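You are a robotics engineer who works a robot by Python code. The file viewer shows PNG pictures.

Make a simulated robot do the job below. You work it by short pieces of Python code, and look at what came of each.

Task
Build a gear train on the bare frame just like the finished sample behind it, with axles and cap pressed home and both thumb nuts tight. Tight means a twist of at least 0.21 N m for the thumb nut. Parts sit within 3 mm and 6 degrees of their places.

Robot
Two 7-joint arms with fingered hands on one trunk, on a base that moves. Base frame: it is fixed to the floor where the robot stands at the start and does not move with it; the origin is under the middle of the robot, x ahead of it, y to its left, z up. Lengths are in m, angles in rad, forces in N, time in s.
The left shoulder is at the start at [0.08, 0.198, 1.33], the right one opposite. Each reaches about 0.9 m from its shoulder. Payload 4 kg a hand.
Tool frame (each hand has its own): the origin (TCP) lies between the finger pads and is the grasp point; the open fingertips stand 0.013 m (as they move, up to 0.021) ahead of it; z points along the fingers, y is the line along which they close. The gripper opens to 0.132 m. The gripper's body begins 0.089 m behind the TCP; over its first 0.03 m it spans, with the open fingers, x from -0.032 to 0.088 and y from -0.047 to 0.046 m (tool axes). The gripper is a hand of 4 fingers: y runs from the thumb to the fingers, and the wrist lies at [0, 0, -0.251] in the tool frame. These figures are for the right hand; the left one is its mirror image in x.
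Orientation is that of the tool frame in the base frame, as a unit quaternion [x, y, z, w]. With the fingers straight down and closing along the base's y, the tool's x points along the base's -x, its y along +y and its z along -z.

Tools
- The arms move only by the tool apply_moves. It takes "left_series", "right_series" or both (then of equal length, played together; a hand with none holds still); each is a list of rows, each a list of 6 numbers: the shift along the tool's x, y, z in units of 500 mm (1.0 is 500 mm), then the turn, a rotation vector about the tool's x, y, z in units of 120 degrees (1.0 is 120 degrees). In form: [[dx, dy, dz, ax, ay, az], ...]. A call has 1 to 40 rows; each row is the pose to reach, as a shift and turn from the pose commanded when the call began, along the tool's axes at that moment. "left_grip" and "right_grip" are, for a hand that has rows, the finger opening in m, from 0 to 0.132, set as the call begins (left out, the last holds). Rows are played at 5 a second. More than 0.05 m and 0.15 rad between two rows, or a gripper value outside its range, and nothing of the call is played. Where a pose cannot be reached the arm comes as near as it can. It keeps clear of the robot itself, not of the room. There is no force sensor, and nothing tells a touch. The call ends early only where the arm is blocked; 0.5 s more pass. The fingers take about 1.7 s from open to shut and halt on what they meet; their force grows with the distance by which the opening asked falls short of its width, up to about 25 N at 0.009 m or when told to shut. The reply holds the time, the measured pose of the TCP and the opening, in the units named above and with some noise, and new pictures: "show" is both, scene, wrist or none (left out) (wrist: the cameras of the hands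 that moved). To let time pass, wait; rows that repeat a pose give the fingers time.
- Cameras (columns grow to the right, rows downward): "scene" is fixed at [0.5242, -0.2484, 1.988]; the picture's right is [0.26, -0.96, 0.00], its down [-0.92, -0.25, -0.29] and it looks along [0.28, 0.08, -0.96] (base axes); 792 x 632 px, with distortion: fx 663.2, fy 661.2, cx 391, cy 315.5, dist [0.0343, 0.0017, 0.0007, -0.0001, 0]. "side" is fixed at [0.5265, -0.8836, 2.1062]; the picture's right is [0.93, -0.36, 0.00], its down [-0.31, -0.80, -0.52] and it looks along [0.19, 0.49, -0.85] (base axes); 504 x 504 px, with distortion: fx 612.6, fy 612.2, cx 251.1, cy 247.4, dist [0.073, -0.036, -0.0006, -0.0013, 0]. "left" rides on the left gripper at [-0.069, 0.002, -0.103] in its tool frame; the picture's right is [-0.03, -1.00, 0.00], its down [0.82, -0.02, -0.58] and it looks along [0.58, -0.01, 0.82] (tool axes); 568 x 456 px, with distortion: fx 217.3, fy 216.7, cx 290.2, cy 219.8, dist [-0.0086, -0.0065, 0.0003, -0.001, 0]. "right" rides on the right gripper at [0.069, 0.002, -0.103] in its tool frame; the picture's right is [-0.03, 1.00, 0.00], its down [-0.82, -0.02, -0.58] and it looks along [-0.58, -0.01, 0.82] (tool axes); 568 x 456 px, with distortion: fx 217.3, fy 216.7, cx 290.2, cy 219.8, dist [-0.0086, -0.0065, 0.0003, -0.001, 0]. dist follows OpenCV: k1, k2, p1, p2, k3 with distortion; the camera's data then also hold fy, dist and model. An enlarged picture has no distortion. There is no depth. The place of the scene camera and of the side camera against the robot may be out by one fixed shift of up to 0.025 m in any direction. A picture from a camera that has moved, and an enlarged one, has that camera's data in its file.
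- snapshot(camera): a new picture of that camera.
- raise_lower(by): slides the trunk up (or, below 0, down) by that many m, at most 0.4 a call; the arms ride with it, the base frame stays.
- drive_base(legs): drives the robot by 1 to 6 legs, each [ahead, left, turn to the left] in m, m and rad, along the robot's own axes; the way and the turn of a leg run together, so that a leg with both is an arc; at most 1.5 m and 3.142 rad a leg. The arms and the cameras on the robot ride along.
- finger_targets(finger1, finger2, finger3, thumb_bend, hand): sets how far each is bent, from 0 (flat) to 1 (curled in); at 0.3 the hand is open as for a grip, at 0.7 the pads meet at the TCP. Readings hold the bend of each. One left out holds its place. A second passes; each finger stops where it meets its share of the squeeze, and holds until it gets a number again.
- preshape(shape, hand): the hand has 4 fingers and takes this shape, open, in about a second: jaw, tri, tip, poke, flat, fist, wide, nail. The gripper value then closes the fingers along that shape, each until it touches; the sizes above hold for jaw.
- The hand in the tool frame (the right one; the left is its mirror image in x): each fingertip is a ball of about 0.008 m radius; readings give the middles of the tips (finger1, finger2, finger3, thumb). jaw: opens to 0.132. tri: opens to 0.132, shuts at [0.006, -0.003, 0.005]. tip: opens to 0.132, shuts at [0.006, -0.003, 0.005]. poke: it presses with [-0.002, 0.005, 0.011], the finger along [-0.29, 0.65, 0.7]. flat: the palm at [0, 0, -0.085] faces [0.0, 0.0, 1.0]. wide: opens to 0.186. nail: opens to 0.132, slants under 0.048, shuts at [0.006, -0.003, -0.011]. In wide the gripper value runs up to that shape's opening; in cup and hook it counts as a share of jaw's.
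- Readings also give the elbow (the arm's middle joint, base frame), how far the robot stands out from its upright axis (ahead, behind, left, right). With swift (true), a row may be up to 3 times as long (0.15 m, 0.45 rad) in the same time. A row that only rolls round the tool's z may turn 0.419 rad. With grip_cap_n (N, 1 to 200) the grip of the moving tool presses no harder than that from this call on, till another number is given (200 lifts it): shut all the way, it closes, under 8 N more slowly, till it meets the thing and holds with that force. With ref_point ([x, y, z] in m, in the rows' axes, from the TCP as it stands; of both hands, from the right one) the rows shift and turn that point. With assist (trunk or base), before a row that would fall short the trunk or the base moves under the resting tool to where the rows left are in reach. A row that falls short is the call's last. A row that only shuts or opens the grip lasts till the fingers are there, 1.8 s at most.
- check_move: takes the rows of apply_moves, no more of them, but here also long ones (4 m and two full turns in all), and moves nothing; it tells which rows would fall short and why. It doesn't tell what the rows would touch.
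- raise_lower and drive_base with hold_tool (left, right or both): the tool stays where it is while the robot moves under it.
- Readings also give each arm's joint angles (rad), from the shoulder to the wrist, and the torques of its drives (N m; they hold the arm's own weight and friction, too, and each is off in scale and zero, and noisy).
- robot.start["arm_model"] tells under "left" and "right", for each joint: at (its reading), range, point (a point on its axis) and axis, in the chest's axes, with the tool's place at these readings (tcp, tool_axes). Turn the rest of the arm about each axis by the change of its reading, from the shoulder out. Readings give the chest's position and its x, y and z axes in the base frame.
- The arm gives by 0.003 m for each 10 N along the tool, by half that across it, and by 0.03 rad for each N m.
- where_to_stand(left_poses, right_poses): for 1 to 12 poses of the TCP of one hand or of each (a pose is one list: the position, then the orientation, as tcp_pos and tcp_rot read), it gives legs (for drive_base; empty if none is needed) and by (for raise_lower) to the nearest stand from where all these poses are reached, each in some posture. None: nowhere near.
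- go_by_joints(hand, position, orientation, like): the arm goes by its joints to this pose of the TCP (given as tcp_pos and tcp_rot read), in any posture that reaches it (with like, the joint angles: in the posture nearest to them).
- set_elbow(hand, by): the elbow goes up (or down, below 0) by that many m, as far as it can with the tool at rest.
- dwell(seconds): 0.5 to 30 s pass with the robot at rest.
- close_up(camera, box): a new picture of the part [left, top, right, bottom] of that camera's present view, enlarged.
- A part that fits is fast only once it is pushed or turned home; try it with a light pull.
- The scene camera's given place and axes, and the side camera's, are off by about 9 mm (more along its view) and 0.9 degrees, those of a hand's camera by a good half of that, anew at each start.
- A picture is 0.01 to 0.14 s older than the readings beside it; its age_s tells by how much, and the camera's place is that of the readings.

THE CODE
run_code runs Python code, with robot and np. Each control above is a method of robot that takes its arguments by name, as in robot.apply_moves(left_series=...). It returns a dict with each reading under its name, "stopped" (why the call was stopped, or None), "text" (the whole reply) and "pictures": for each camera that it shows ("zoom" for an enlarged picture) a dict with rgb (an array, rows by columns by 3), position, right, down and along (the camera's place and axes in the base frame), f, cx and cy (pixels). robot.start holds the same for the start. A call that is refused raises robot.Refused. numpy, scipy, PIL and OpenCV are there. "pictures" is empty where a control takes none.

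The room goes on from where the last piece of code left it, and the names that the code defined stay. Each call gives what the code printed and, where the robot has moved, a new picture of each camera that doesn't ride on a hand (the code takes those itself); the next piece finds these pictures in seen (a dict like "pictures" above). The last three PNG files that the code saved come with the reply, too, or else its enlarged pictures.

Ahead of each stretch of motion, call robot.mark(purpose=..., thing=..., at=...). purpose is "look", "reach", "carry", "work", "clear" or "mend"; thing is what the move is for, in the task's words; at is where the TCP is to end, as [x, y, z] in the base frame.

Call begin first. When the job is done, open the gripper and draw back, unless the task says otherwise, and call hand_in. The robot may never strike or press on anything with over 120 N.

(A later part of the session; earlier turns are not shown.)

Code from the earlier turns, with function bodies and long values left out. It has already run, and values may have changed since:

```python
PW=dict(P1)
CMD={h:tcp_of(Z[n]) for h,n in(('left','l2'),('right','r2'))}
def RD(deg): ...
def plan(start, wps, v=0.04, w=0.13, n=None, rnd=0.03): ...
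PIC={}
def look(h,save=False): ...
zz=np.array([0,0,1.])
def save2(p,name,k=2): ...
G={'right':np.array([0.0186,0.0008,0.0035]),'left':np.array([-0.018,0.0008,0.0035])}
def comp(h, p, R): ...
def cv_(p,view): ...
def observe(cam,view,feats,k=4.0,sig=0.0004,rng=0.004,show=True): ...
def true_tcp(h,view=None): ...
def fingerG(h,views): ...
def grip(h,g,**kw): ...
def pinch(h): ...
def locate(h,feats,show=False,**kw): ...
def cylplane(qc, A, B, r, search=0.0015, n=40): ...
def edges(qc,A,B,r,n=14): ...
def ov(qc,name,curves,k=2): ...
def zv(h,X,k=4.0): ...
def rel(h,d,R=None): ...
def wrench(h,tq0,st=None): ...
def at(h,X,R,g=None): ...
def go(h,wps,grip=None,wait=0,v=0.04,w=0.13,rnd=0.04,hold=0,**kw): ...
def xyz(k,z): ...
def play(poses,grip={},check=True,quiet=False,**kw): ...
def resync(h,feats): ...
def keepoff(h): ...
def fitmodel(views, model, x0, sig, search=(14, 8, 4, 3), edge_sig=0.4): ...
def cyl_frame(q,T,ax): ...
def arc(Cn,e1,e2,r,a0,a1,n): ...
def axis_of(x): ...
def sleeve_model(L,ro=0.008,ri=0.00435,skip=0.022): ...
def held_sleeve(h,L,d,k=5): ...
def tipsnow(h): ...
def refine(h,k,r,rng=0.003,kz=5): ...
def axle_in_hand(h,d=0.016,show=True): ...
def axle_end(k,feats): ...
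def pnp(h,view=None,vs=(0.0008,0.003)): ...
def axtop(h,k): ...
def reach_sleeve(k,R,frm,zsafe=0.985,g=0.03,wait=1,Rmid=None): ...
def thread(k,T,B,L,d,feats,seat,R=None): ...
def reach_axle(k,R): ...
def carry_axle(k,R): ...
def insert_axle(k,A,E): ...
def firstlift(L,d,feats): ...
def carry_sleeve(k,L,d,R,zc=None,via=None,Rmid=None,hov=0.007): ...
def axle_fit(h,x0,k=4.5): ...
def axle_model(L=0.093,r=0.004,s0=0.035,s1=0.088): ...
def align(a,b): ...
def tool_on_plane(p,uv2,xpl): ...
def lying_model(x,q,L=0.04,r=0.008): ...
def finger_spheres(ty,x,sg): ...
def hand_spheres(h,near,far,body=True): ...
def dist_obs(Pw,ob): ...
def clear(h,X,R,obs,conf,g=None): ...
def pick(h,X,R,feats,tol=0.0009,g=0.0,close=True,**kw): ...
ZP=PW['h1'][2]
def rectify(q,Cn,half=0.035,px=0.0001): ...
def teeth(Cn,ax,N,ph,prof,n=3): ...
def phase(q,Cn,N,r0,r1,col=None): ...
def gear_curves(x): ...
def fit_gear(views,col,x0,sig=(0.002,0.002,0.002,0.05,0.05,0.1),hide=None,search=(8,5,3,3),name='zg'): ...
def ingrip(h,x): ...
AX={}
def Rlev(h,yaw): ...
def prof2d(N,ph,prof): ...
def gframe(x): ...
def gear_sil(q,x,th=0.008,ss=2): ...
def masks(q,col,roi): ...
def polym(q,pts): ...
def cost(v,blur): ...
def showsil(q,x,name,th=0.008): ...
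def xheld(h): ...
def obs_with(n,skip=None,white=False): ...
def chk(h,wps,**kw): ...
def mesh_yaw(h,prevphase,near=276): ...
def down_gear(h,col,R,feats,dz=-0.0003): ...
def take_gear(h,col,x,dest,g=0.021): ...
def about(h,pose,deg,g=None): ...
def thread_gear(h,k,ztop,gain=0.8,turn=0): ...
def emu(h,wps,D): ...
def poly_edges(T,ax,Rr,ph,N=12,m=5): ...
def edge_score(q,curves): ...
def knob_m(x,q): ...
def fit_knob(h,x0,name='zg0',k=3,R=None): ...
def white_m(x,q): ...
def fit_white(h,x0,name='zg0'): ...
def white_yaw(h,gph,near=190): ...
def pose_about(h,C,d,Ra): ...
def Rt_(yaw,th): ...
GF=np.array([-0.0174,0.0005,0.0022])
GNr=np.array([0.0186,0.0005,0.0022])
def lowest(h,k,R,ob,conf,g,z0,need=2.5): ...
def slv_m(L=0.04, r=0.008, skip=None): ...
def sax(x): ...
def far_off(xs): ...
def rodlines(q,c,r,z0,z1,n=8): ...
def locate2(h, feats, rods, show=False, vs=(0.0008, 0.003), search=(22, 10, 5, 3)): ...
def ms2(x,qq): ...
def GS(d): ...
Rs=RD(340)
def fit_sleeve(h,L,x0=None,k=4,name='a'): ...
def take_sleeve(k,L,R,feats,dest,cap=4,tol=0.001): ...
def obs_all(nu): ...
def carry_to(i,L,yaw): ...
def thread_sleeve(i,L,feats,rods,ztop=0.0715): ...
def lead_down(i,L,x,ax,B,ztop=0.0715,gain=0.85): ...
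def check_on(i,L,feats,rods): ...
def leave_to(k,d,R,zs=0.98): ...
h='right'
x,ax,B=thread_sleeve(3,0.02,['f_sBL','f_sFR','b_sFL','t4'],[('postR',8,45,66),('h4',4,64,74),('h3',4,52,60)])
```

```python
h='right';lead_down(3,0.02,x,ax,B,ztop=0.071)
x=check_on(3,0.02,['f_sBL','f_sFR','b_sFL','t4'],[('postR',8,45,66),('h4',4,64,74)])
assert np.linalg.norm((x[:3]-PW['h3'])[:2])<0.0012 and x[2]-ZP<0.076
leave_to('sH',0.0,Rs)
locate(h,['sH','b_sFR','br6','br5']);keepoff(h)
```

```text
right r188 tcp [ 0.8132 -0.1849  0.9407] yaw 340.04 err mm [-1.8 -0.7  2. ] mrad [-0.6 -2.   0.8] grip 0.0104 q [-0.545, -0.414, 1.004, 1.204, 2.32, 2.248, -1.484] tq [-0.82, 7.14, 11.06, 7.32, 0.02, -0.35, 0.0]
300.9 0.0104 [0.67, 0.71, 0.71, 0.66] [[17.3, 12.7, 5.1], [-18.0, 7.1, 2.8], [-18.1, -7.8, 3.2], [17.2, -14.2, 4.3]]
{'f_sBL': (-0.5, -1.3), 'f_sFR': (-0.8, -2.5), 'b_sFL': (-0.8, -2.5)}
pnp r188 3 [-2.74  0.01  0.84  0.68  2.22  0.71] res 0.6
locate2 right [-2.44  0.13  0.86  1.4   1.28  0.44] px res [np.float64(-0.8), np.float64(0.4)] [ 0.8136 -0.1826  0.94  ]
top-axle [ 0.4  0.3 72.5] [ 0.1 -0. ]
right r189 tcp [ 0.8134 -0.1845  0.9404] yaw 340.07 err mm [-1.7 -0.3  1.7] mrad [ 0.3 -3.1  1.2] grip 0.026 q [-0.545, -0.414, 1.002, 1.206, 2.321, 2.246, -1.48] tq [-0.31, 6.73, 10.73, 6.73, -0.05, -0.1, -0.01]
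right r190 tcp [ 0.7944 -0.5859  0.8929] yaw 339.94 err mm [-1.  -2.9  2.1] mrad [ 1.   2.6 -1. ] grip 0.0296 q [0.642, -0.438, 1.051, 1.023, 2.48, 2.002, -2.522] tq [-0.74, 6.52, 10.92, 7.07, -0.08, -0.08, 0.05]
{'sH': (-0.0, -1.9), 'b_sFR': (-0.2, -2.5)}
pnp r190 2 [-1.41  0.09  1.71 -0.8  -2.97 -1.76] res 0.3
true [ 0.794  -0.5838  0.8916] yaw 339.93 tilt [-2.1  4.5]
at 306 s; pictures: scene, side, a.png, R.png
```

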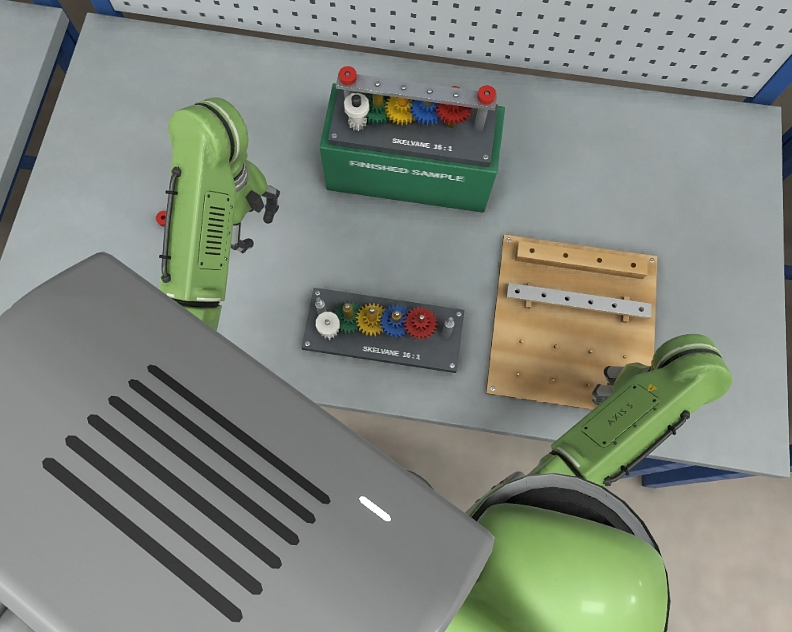

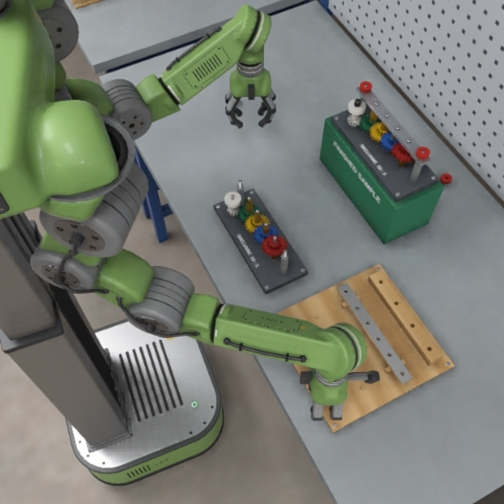

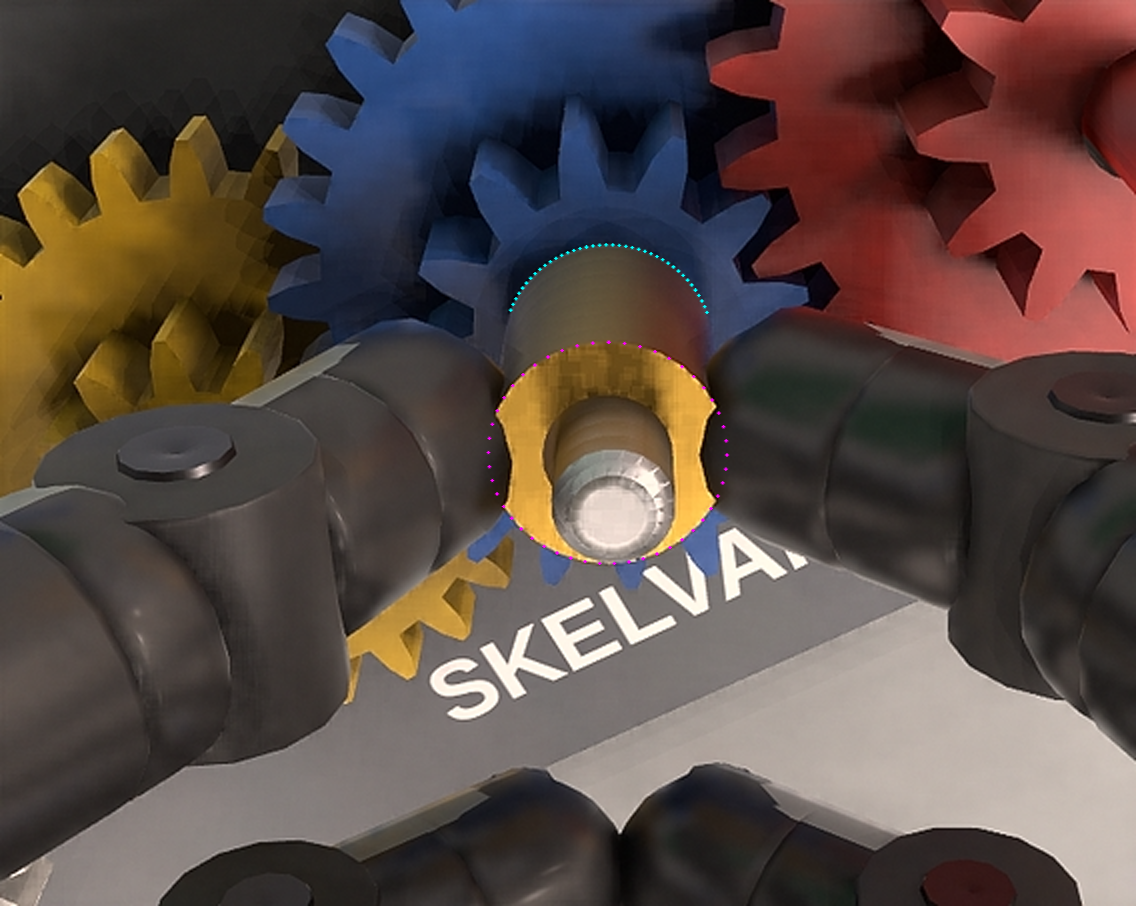

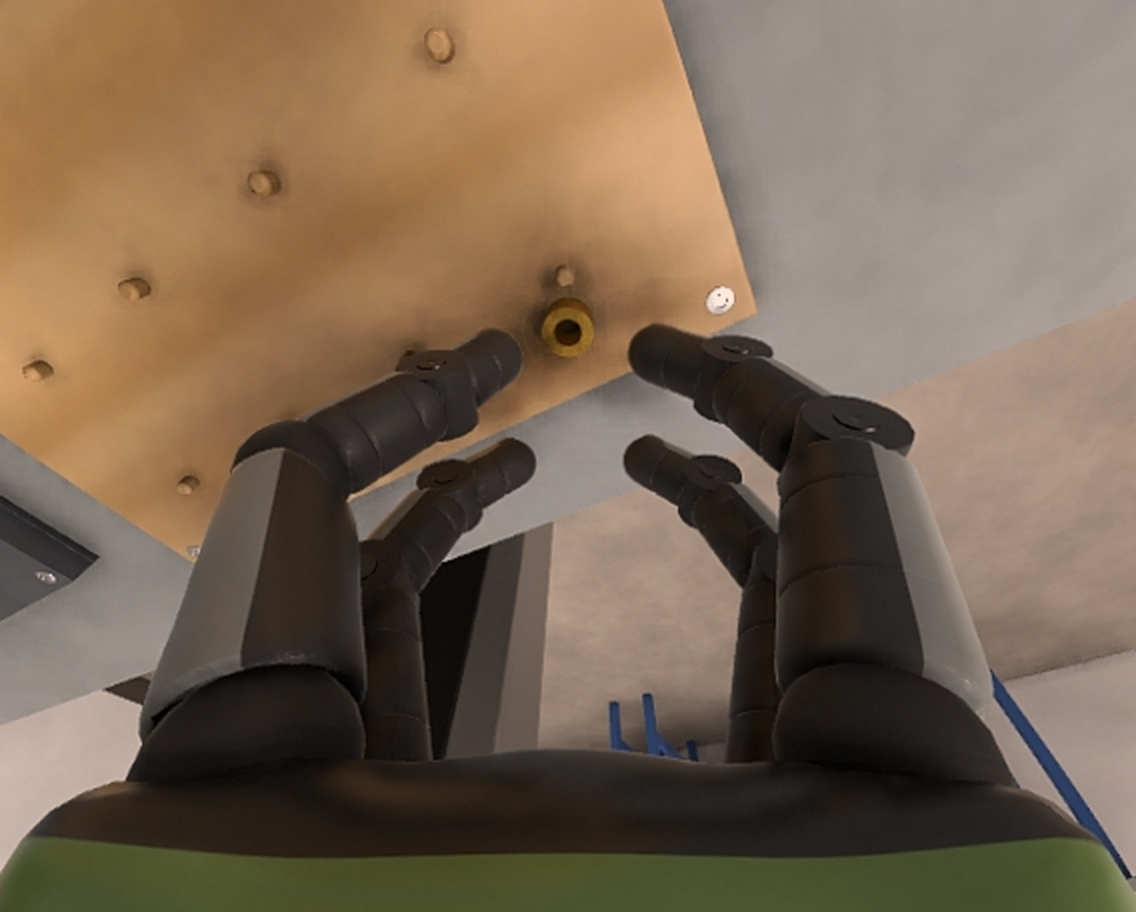

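```python
import inspect
look('right');save2(PIC['right'],'R',2)
p=robot.snapshot(camera='scene')['pictures']['scene']
from PIL import Image
Image.fromarray(p['rgb']).save('scene_now.png')
print(PW['sH'],pinch('right'))
```

```text
[ 0.8113 -0.5882  0.87  ] [ 0.8117 -0.5927  0.8907]
at 306 s; pictures: R.png, scene_now.png
```

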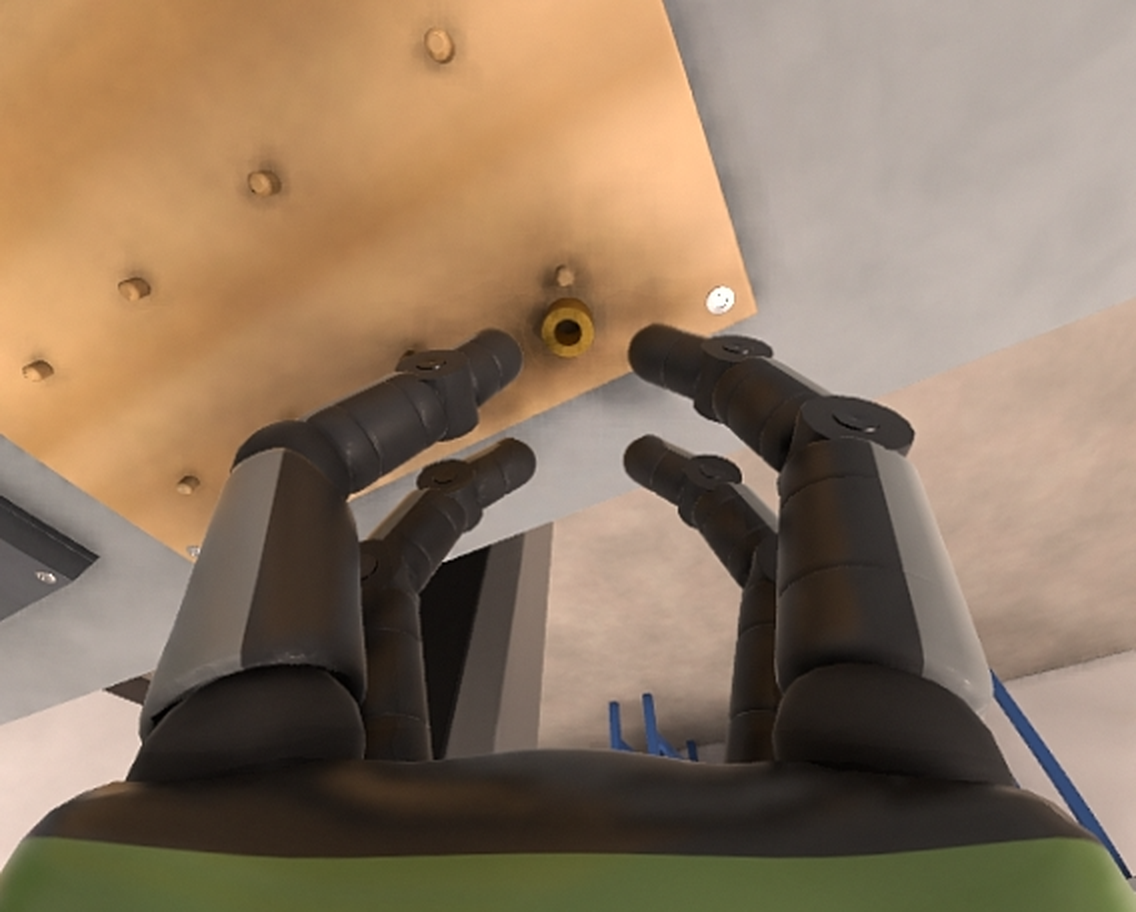

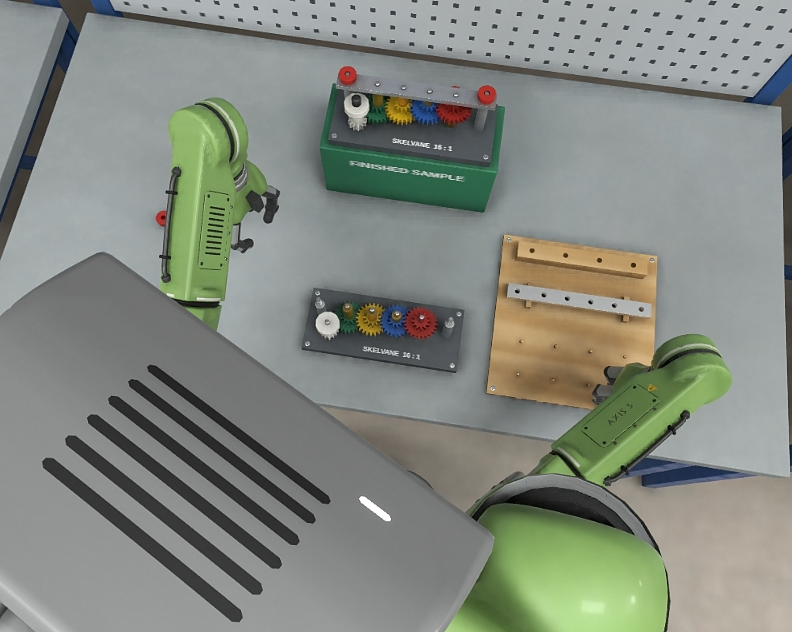

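```python
robot.mark(purpose='reach',thing='spacer sleeve',at=list(at('right',PW['sH'],Rs)[0]))
x=take_sleeve('sH',0.01,Rs,['sH','b_sFR'],at('right',xyz('h4',ZP+0.07),Rs)[0],cap=3)
save2(PIC['right'],'R',2)
```

```text
right r192 tcp [ 0.7935 -0.5815  0.8731] yaw 340.02 err mm [-1.9 -0.9  1.7] mrad [-0.6 -0.8  0.4] grip 0.0296 q [0.63, -0.417, 0.993, 1.012, 2.515, 1.934, -2.475] tq [0.04, 6.82, 10.49, 5.77, -0.1, -0.1, -0.03]
{'sH': (-1.4, -1.9), 'b_sFR': (-1.4, -2.5)}
pnp r192 2 [-1.9  -0.71  0.95  0.5  -3.48  0.66] res 0.2
true [ 0.7945 -0.5794  0.8719] yaw 339.88 tilt [2.1 1.5]
miss in tool [ 0.25  2.03 -0.25]
right r193 tcp [ 0.7935 -0.5829  0.8719] yaw 340.03 err mm [-1.5 -0.8  0.4] mrad [-0.8 -0.5  0.5] grip 0.0301 q [0.635, -0.417, 0.993, 1.011, 2.515, 1.934, -2.48] tq [0.11, 6.38, 9.81, 6.03, -0.12, -0.14, -0.05]
{'sH': (-0.3, -1.9), 'b_sFR': (-0.2, -2.0)}
pnp r193 2 [-1.62  0.28  0.26 -0.65 -2.3   0.19] res 0.1
true [ 0.7938 -0.5809  0.8719] yaw 339.94 tilt [0.6 1. ]
miss in tool [ 0.34  0.39 -0.35]
in tool [18.94  0.89  1.85] axis [ 0.01 -0.07] dph -9.9
right r194 tcp [ 0.7933 -0.5831  0.8715] yaw 340.03 err mm [-1.7 -1.   0.1] mrad [-1.8 -0.8  0.4] grip 0.0161 q [0.635, -0.417, 0.993, 1.012, 2.517, 1.932, -2.478] tq [-0.81, 6.49, 10.54, 6.32, -0.07, -0.06, 0.03]
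308.7 0.0161 [0.67, 0.69, 0.69, 0.65] [[18.8, 13.5, 4.4], [-18.2, 10.3, 3.9], [-18.2, -11.2, 3.2], [18.0, -15.2, 5.3]]
right r195 tcp [ 0.7945 -0.583   0.879 ] yaw 339.95 err mm [-0.6 -1.   1.5] mrad [-2.4  0.  -0.8] grip 0.016 q [0.634, -0.424, 1.009, 1.018, 2.505, 1.953, -2.489] tq [-0.58, 6.49, 10.69, 6.65, -0.07, 0.01, -0.04]
309.8 0.016 [0.67, 0.69, 0.69, 0.65] [[18.8, 13.5, 4.4], [-18.2, 10.3, 3.9], [-18.2, -11.2, 3.2], [18.0, -15.2, 5.3]]
{'b_sFR': (-0.8, -2.6)}
pnp r195 1 [-2.08  0.01  0.5  -0.27 -2.86 -0.65] res 0.1
true [ 0.7951 -0.5806  0.8786] yaw 339.89 tilt [0.7 0.3]
sleeve top [ 0.813  -0.5873  0.8764] tilt [-0.4 -0.8] res 0.2 tool [19.07  0.09  2.14]
in tool [19.07  0.09  2.14] axis [-0.1   0.85] dph -9.9
at 310 s; pictures: scene, side, a.png, R.png
```

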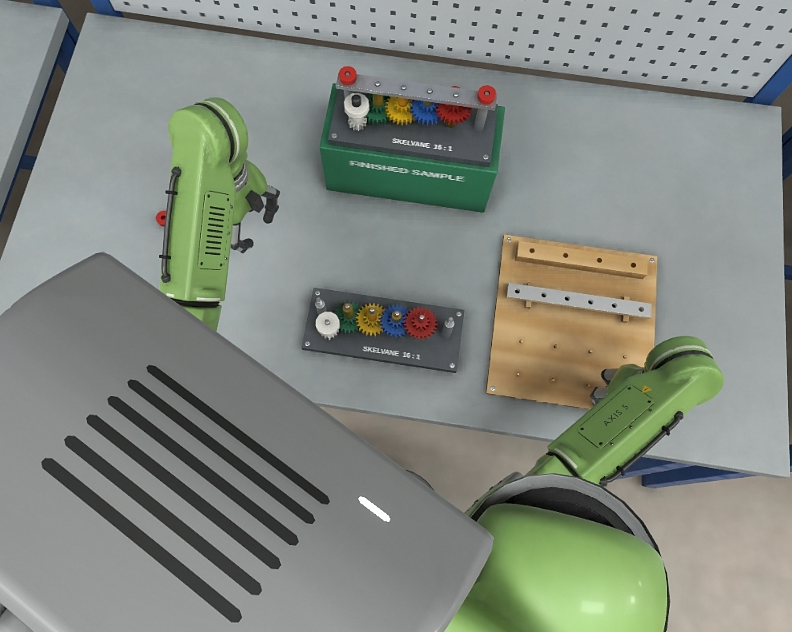

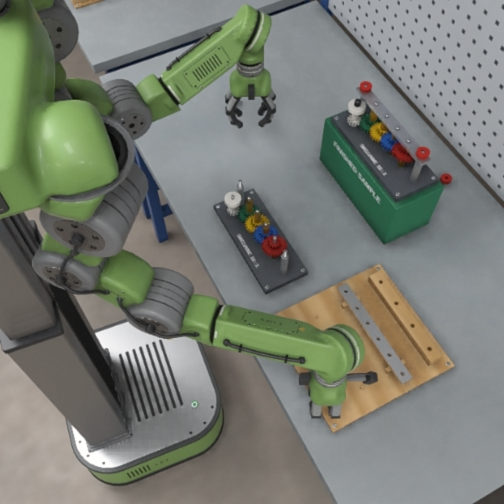

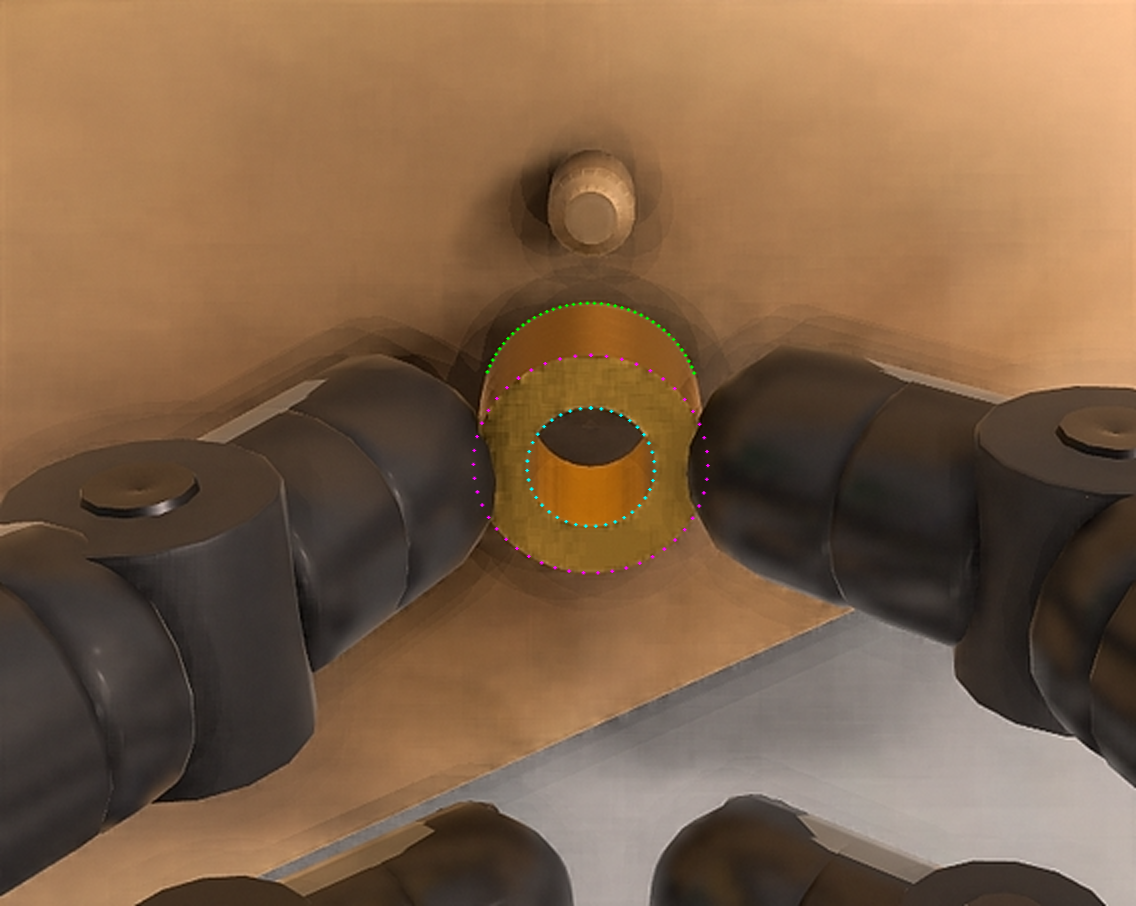

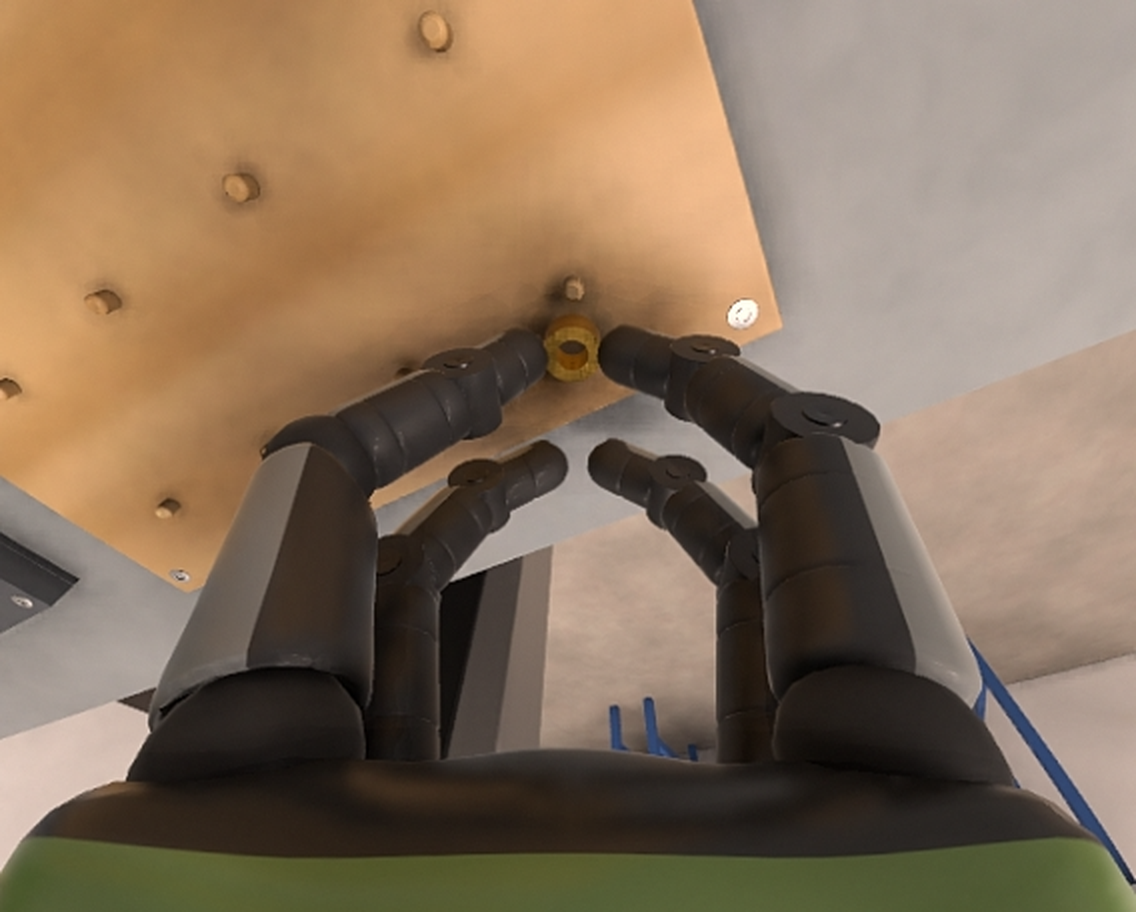

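```python
ob=obs_all(3);ob={k:v for k,v in ob.items() if k not in('a4','h4','t4')};print(list(ob))
for yaw in (310,325,340,355,6):
    print(yaw,[clear('right',xyz('h4',ZP+z),RD(yaw),ob,[(16,11),(25,25)]) for z in(0.0725,0.07)])
```

```text
['postL', 'studL', 'postR', 'studR', 'pin', 'a1', 'b1', 'a2', 'b2', 'a3', 'b3', 'b4', 'w1', 'p1', 'w2', 'p2', 'w3', 'p3', 'w4', 'p4', 'white', 'u1', 'u2', 'u3']
310 [(np.float64(-9.3), 'a3'), (np.float64(-9.3), 'a3')]
325 [(np.float64(-4.3), 'u3'), (np.float64(-5.1), 'u3')]
340 [(np.float64(4.2), 'p4'), (np.float64(1.7), 'p4')]
355 [(np.float64(-2.7), 'studR'), (np.float64(-3.1), 'studR')]
6 [(np.float64(-3.9), 'studR'), (np.float64(-4.4), 'studR')]
at 310 s; pictures: none, as the robot has not moved
```

```python
carry_to(4,0.01,340)
x,ax,B=thread_sleeve(4,0.01,['f_sBL','f_sFR','f_sBR'],[('postR',8,45,66)])
```

```text
right r196 tcp [ 0.8163 -0.2272  0.9685] yaw 340.01 err mm [-1.  -1.9  2. ] mrad [-1.7  1.5  0.1] grip 0.0158 q [-0.435, -0.501, 1.112, 1.251, 2.225, 2.393, -1.691] tq [-0.03, 5.89, 10.73, 6.42, -0.02, -0.13, 0.01]
313.0 0.0158 [0.67, 0.69, 0.69, 0.65] [[18.8, 13.5, 4.4], [-17.5, 10.3, 3.7], [-18.2, -11.2, 3.2], [18.0, -15.2, 5.3]]
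{'f_sBL': (-0.9, -1.0), 'f_sFR': (-1.5, -3.4), 'f_sBR': (-0.7, -3.3)}
pnp r196 3 [-2.95 -0.52  1.77  0.9  -0.09 -0.19] res 0.3
locate2 right [-2.85 -0.3   1.87  2.   -0.48 -0.4 ] px res [np.float64(-0.1)] [ 0.8168 -0.2243  0.9666]
sleeve top [ 0.8351 -0.231   0.9644] tilt [0.1 0. ] res 0.04 tool [19.46  0.01  2.2 ]
in tool [19.46  0.01  2.2 ] axis [0.01 0.88] dph -10.0
B-tip [-0.2189 -0.3904  6.0002]
{'f_sBL': (-0.7, -2.5)}
pnp l197 1 [-0.05 -0.86  0.04  3.82 -0.21  0.08] res 0.1
locate2 left [-0.06 -0.86  0.18  3.81 -0.16 -0.91] px res [np.float64(0.0), np.float64(-0.0)] [0.897  0.0747 1.0031]
at 313 s; pictures: scene, side, R.png, a.png, b.png
```

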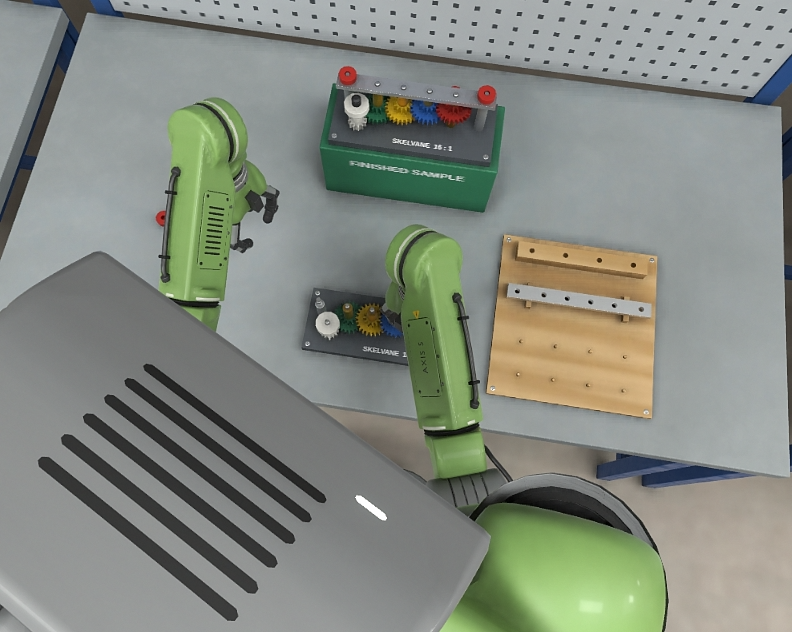

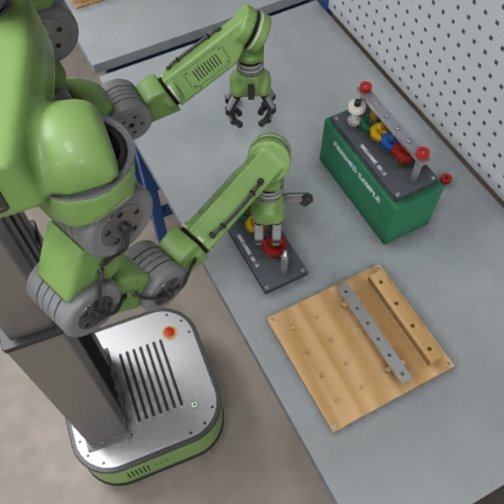

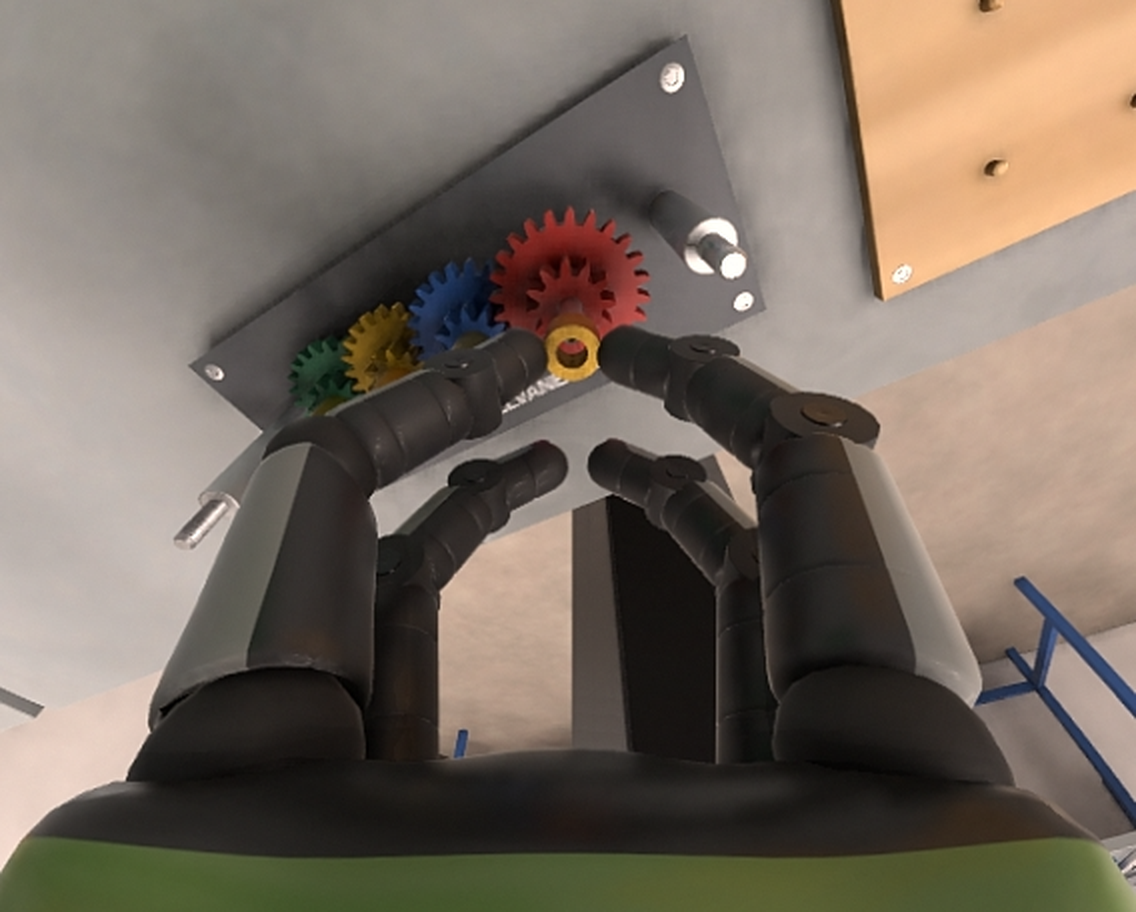

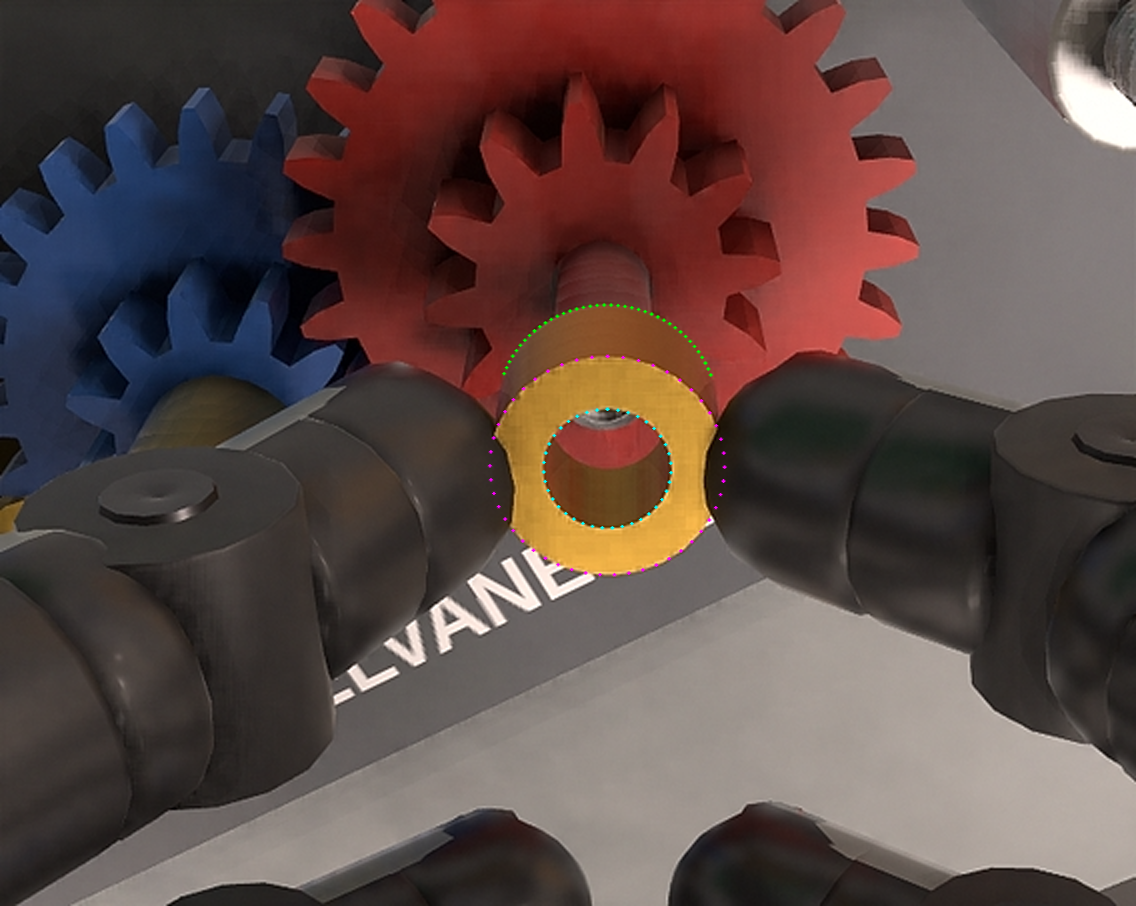

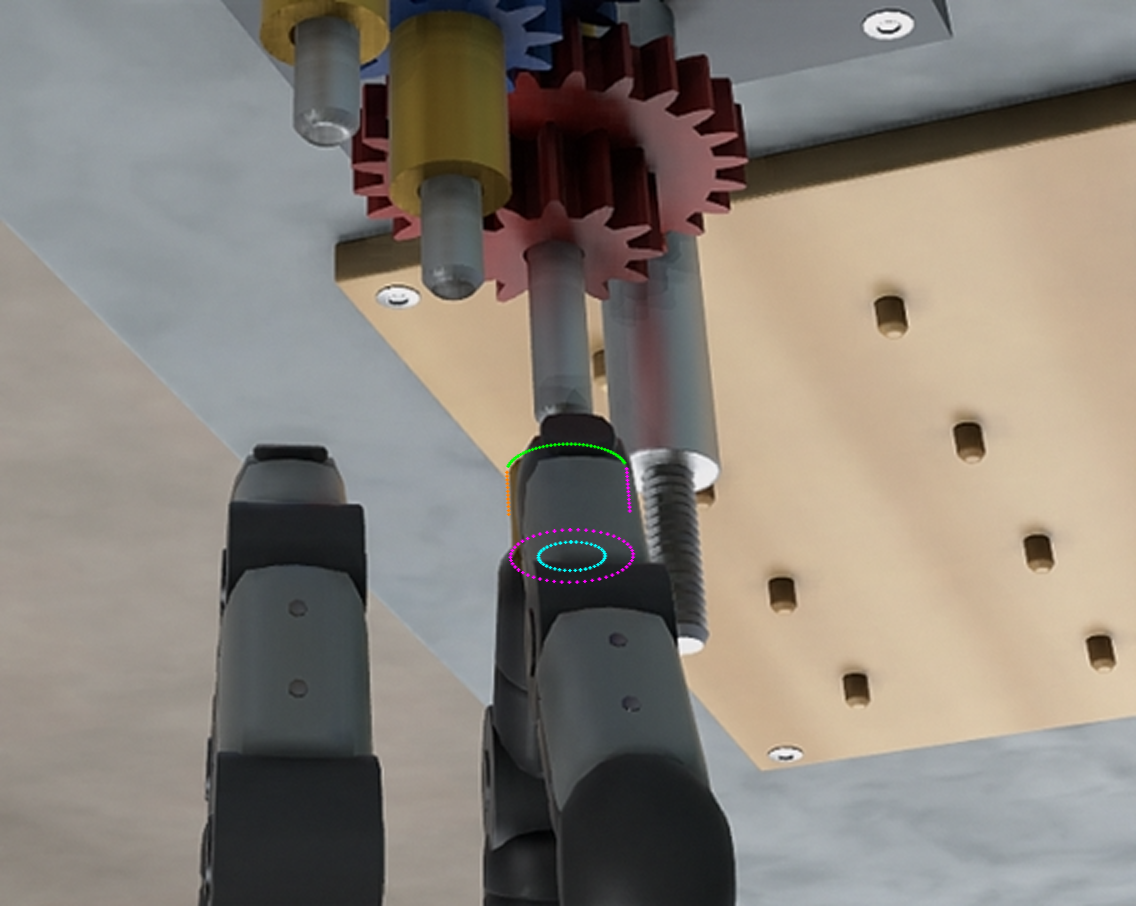

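```python
lead_down(4,0.01,x,ax,B,ztop=0.0715)
x=check_on(4,0.01,['f_sBL','f_sFR','f_sBR'],[('postR',8,45,66)])
```

```text
right r198 tcp [ 0.8177 -0.226   0.942 ] yaw 340.06 err mm [ 0.2 -1.   0.1] mrad [0.1 2.3 1. ] grip 0.0158 q [-0.435, -0.468, 1.023, 1.258, 2.292, 2.3, -1.625] tq [-0.61, 6.12, 10.83, 7.0, 0.0, -0.13, 0.06]
314.5 0.0158 [0.67, 0.69, 0.69, 0.65] [[18.6, 13.5, 4.5], [-17.5, 10.3, 3.7], [-18.2, -11.2, 3.2], [18.0, -15.2, 5.3]]
{'f_sBL': (0.6, -2.0), 'f_sFR': (0.6, -2.7), 'f_sBR': (0.7, -2.7)}
pnp r198 3 [-2.2   0.78  1.15 -1.57  0.28  0.45] res 0.5
locate2 right [-2.21  1.43  1.31  1.71  0.15  0.35] px res [np.float64(-0.2)] [ 0.8169 -0.2233  0.9416]
top-axle [-0.   0.5 71.3] [ 0.1 -0. ]
at 314 s; pictures: scene, side, R.png, a.png
```

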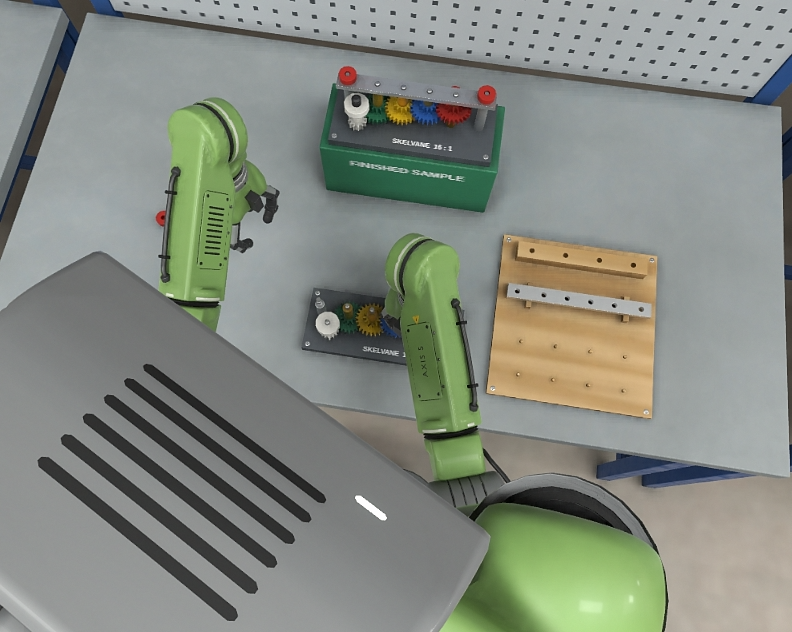

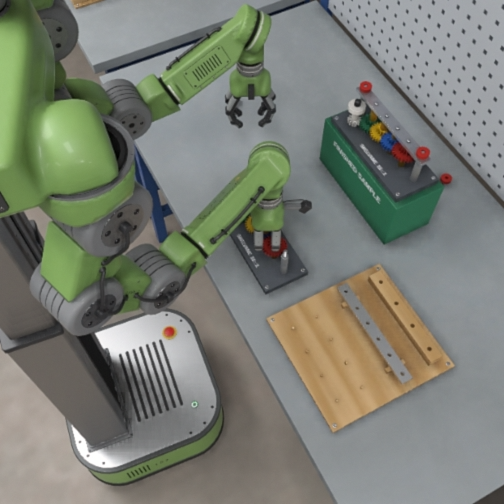

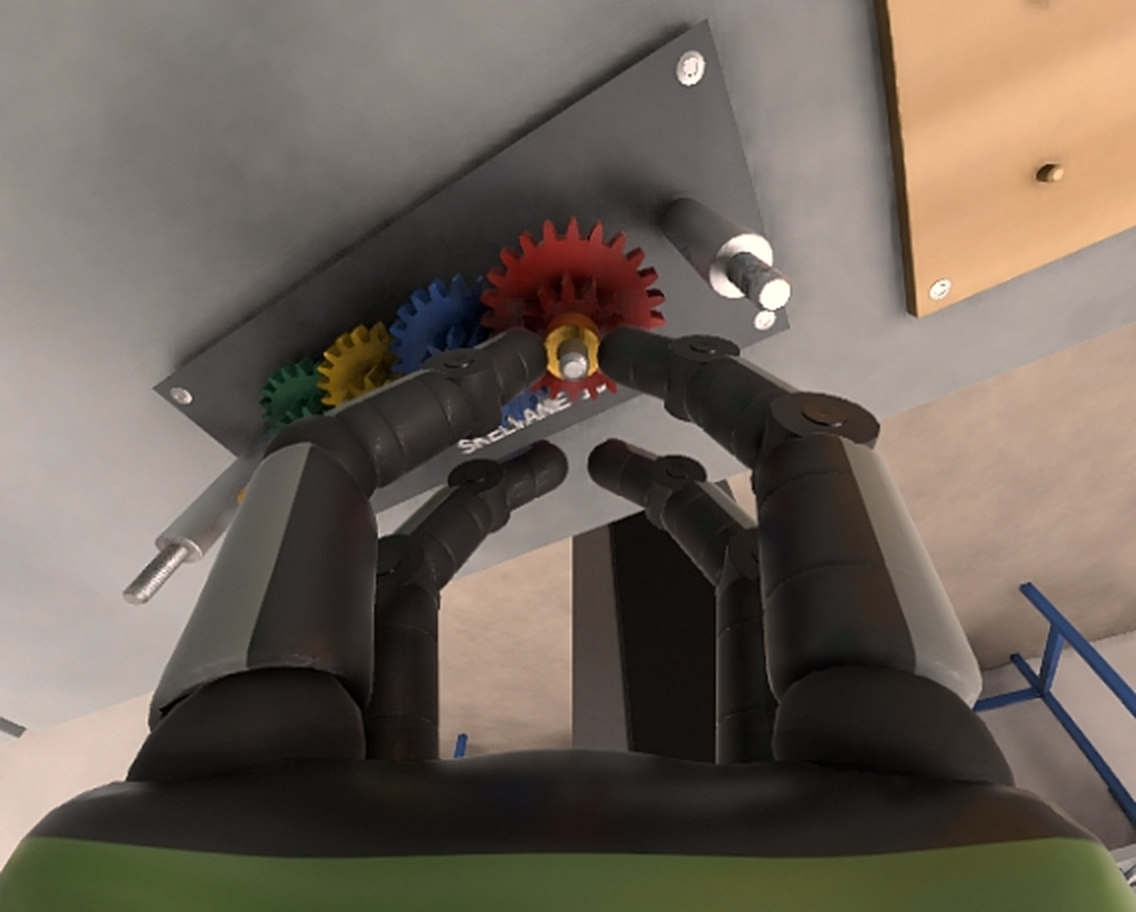

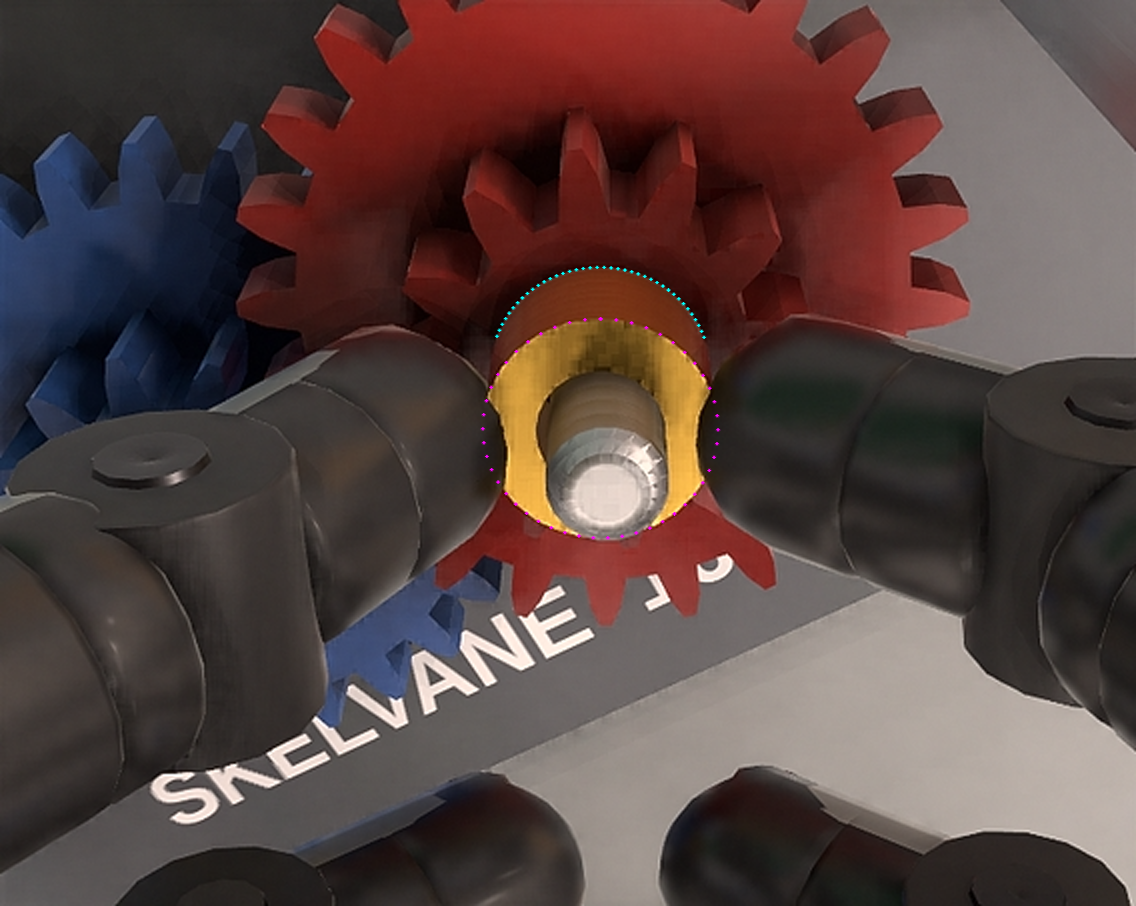

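```python
h='right'
robot.mark(purpose='clear',thing='spacer sleeve',at=list(CMD[h][0]+0.035*zz))
grip(h,0.025);up=rel(h,0.035*zz)
G[h]=(GNr+GF)/2;AX[h]=np.array([0,0,-1.])
BC=(PW['br1']+PW['br6'])/2;d=PW['br6']-PW['br1'];yb=np.degrees(np.arctan2(d[1],d[0]))%360;print(BC,yb)
Rb=RD(yb);XB=BC-0.005*zz
robot.mark(purpose='reach',thing='bridge',at=list(at(h,XB,Rb)[0]))
wps=[up,at(h,xyz([0.87,-0.30],0.985),RD(320)),at(h,xyz(BC+[-0.01,0.025,0],0.945),Rb),at(h,XB+0.028*zz,Rb)]
print(chk(h,wps))
ps=plan(CMD[h],wps,0.04,0.13,rnd=0.035)
k=next(i for i,p in enumerate(ps) if p[0][2]>CMD[h][0][2]+0.028);print(k,len(ps))
go(h,wps,grip=0.028,rnd=0.035) if False else None
print([ (p[0]*1000).round(0).tolist() for p in ps])
```

```text
right r199 tcp [ 0.8178 -0.2258  0.9424] yaw 340.08 err mm [ 0.3 -0.9  0.5] mrad [0.7 1.3 1.5] grip 0.0253 q [-0.435, -0.469, 1.023, 1.258, 2.292, 2.3, -1.625] tq [-0.5, 6.67, 10.63, 6.42, -0.05, -0.04, -0.01]
[ 0.9596 -0.4871  0.8799] 276.3954333244023
(13, 'every row is in reach')
1 13
[[818.0, -225.0, 955.0], [822.0, -231.0, 976.0], [840.0, -257.0, 981.0], [858.0, -283.0, 985.0], [875.0, -310.0, 985.0], [888.0, -337.0, 979.0], [901.0, -363.0, 972.0], [914.0, -389.0, 966.0], [927.0, -416.0, 959.0], [940.0, -442.0, 953.0], [952.0, -467.0, 940.0], [958.0, -481.0, 917.0], [961.0, -488.0, 905.0]]
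at 316 s; pictures: scene, side
```

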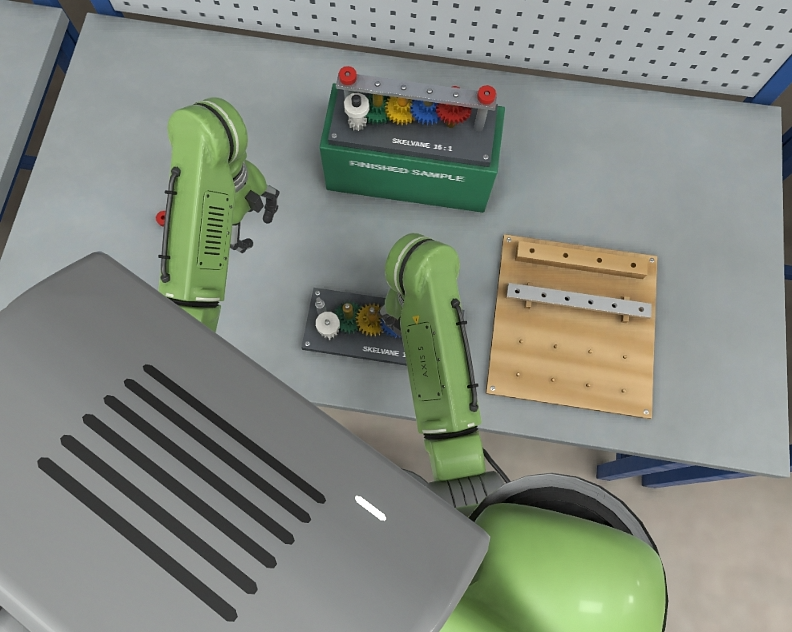

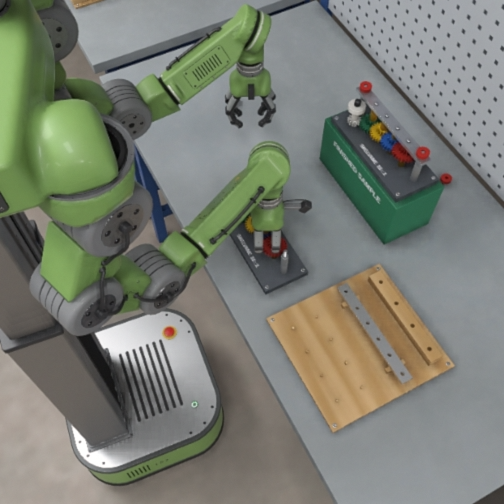

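```python
ob=obs_all(4);cl=[clear(h,xyz('h4',ZP+z),RD(340),ob,[(w,w)],g=GNr) for w,z in((32,0.0715),(40,0.0715),(40,0.085))];print(cl)
if cl[1][0]>2:
    play({h:ps},{h:0.040})
else:
    play({h:ps[:3]});play({h:ps[3:]},{h:0.040})
locate(h,['br2','br3','br4','br5','b_sBL','b_sFL'],show=True);keepoff(h);save2(PIC[h],'R',2);tipsnow(h)
```

```text
[(np.float64(2.2), 'u3'), (np.float64(1.8), 'u3'), (np.float64(6.6), 'a3')]
right r200 tcp [ 0.8373 -0.2569  0.9789] yaw 331.59 err mm [-2.3 -0.4 -2.3] mrad [ 0.3  3.5 -1.7] grip 0.0258 q [-0.325, -0.482, 1.141, 1.232, 2.197, 2.442, -1.688] tq [-1.14, 6.31, 11.42, 6.95, -0.14, -0.04, 0.04]
right r201 tcp [ 0.9601 -0.4886  0.9073] yaw 276.17 err mm [-0.6 -0.5  2. ] mrad [-0.2  7.3 -4. ] grip 0.0416 q [0.257, 0.143, 0.607, 0.922, 2.443, 2.061, -1.056] tq [-0.98, 12.08, 11.4, 6.74, 0.0, -0.11, 0.06]
{'br2': (-0.6, 0.5), 'br3': (-0.6, 0.1), 'br4': (-0.6, -0.2), 'br5': (-0.6, -0.5)}
pnp r201 4 [-0.57  0.06  1.03  1.36 -0.26 -1.48] res 0.6
true [ 0.9606 -0.4881  0.9064] yaw 276.23 tilt [-6.2 -1.4]
319.4 0.0416 [0.58, 0.58, 0.58, 0.58] [[18.2, 27.7, 5.2], [-18.0, 27.7, 6.1], [-18.7, -27.2, 5.2], [17.4, -27.6, 5.1]]
at 319 s; pictures: scene, side, fit_r201.png, R.png
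```

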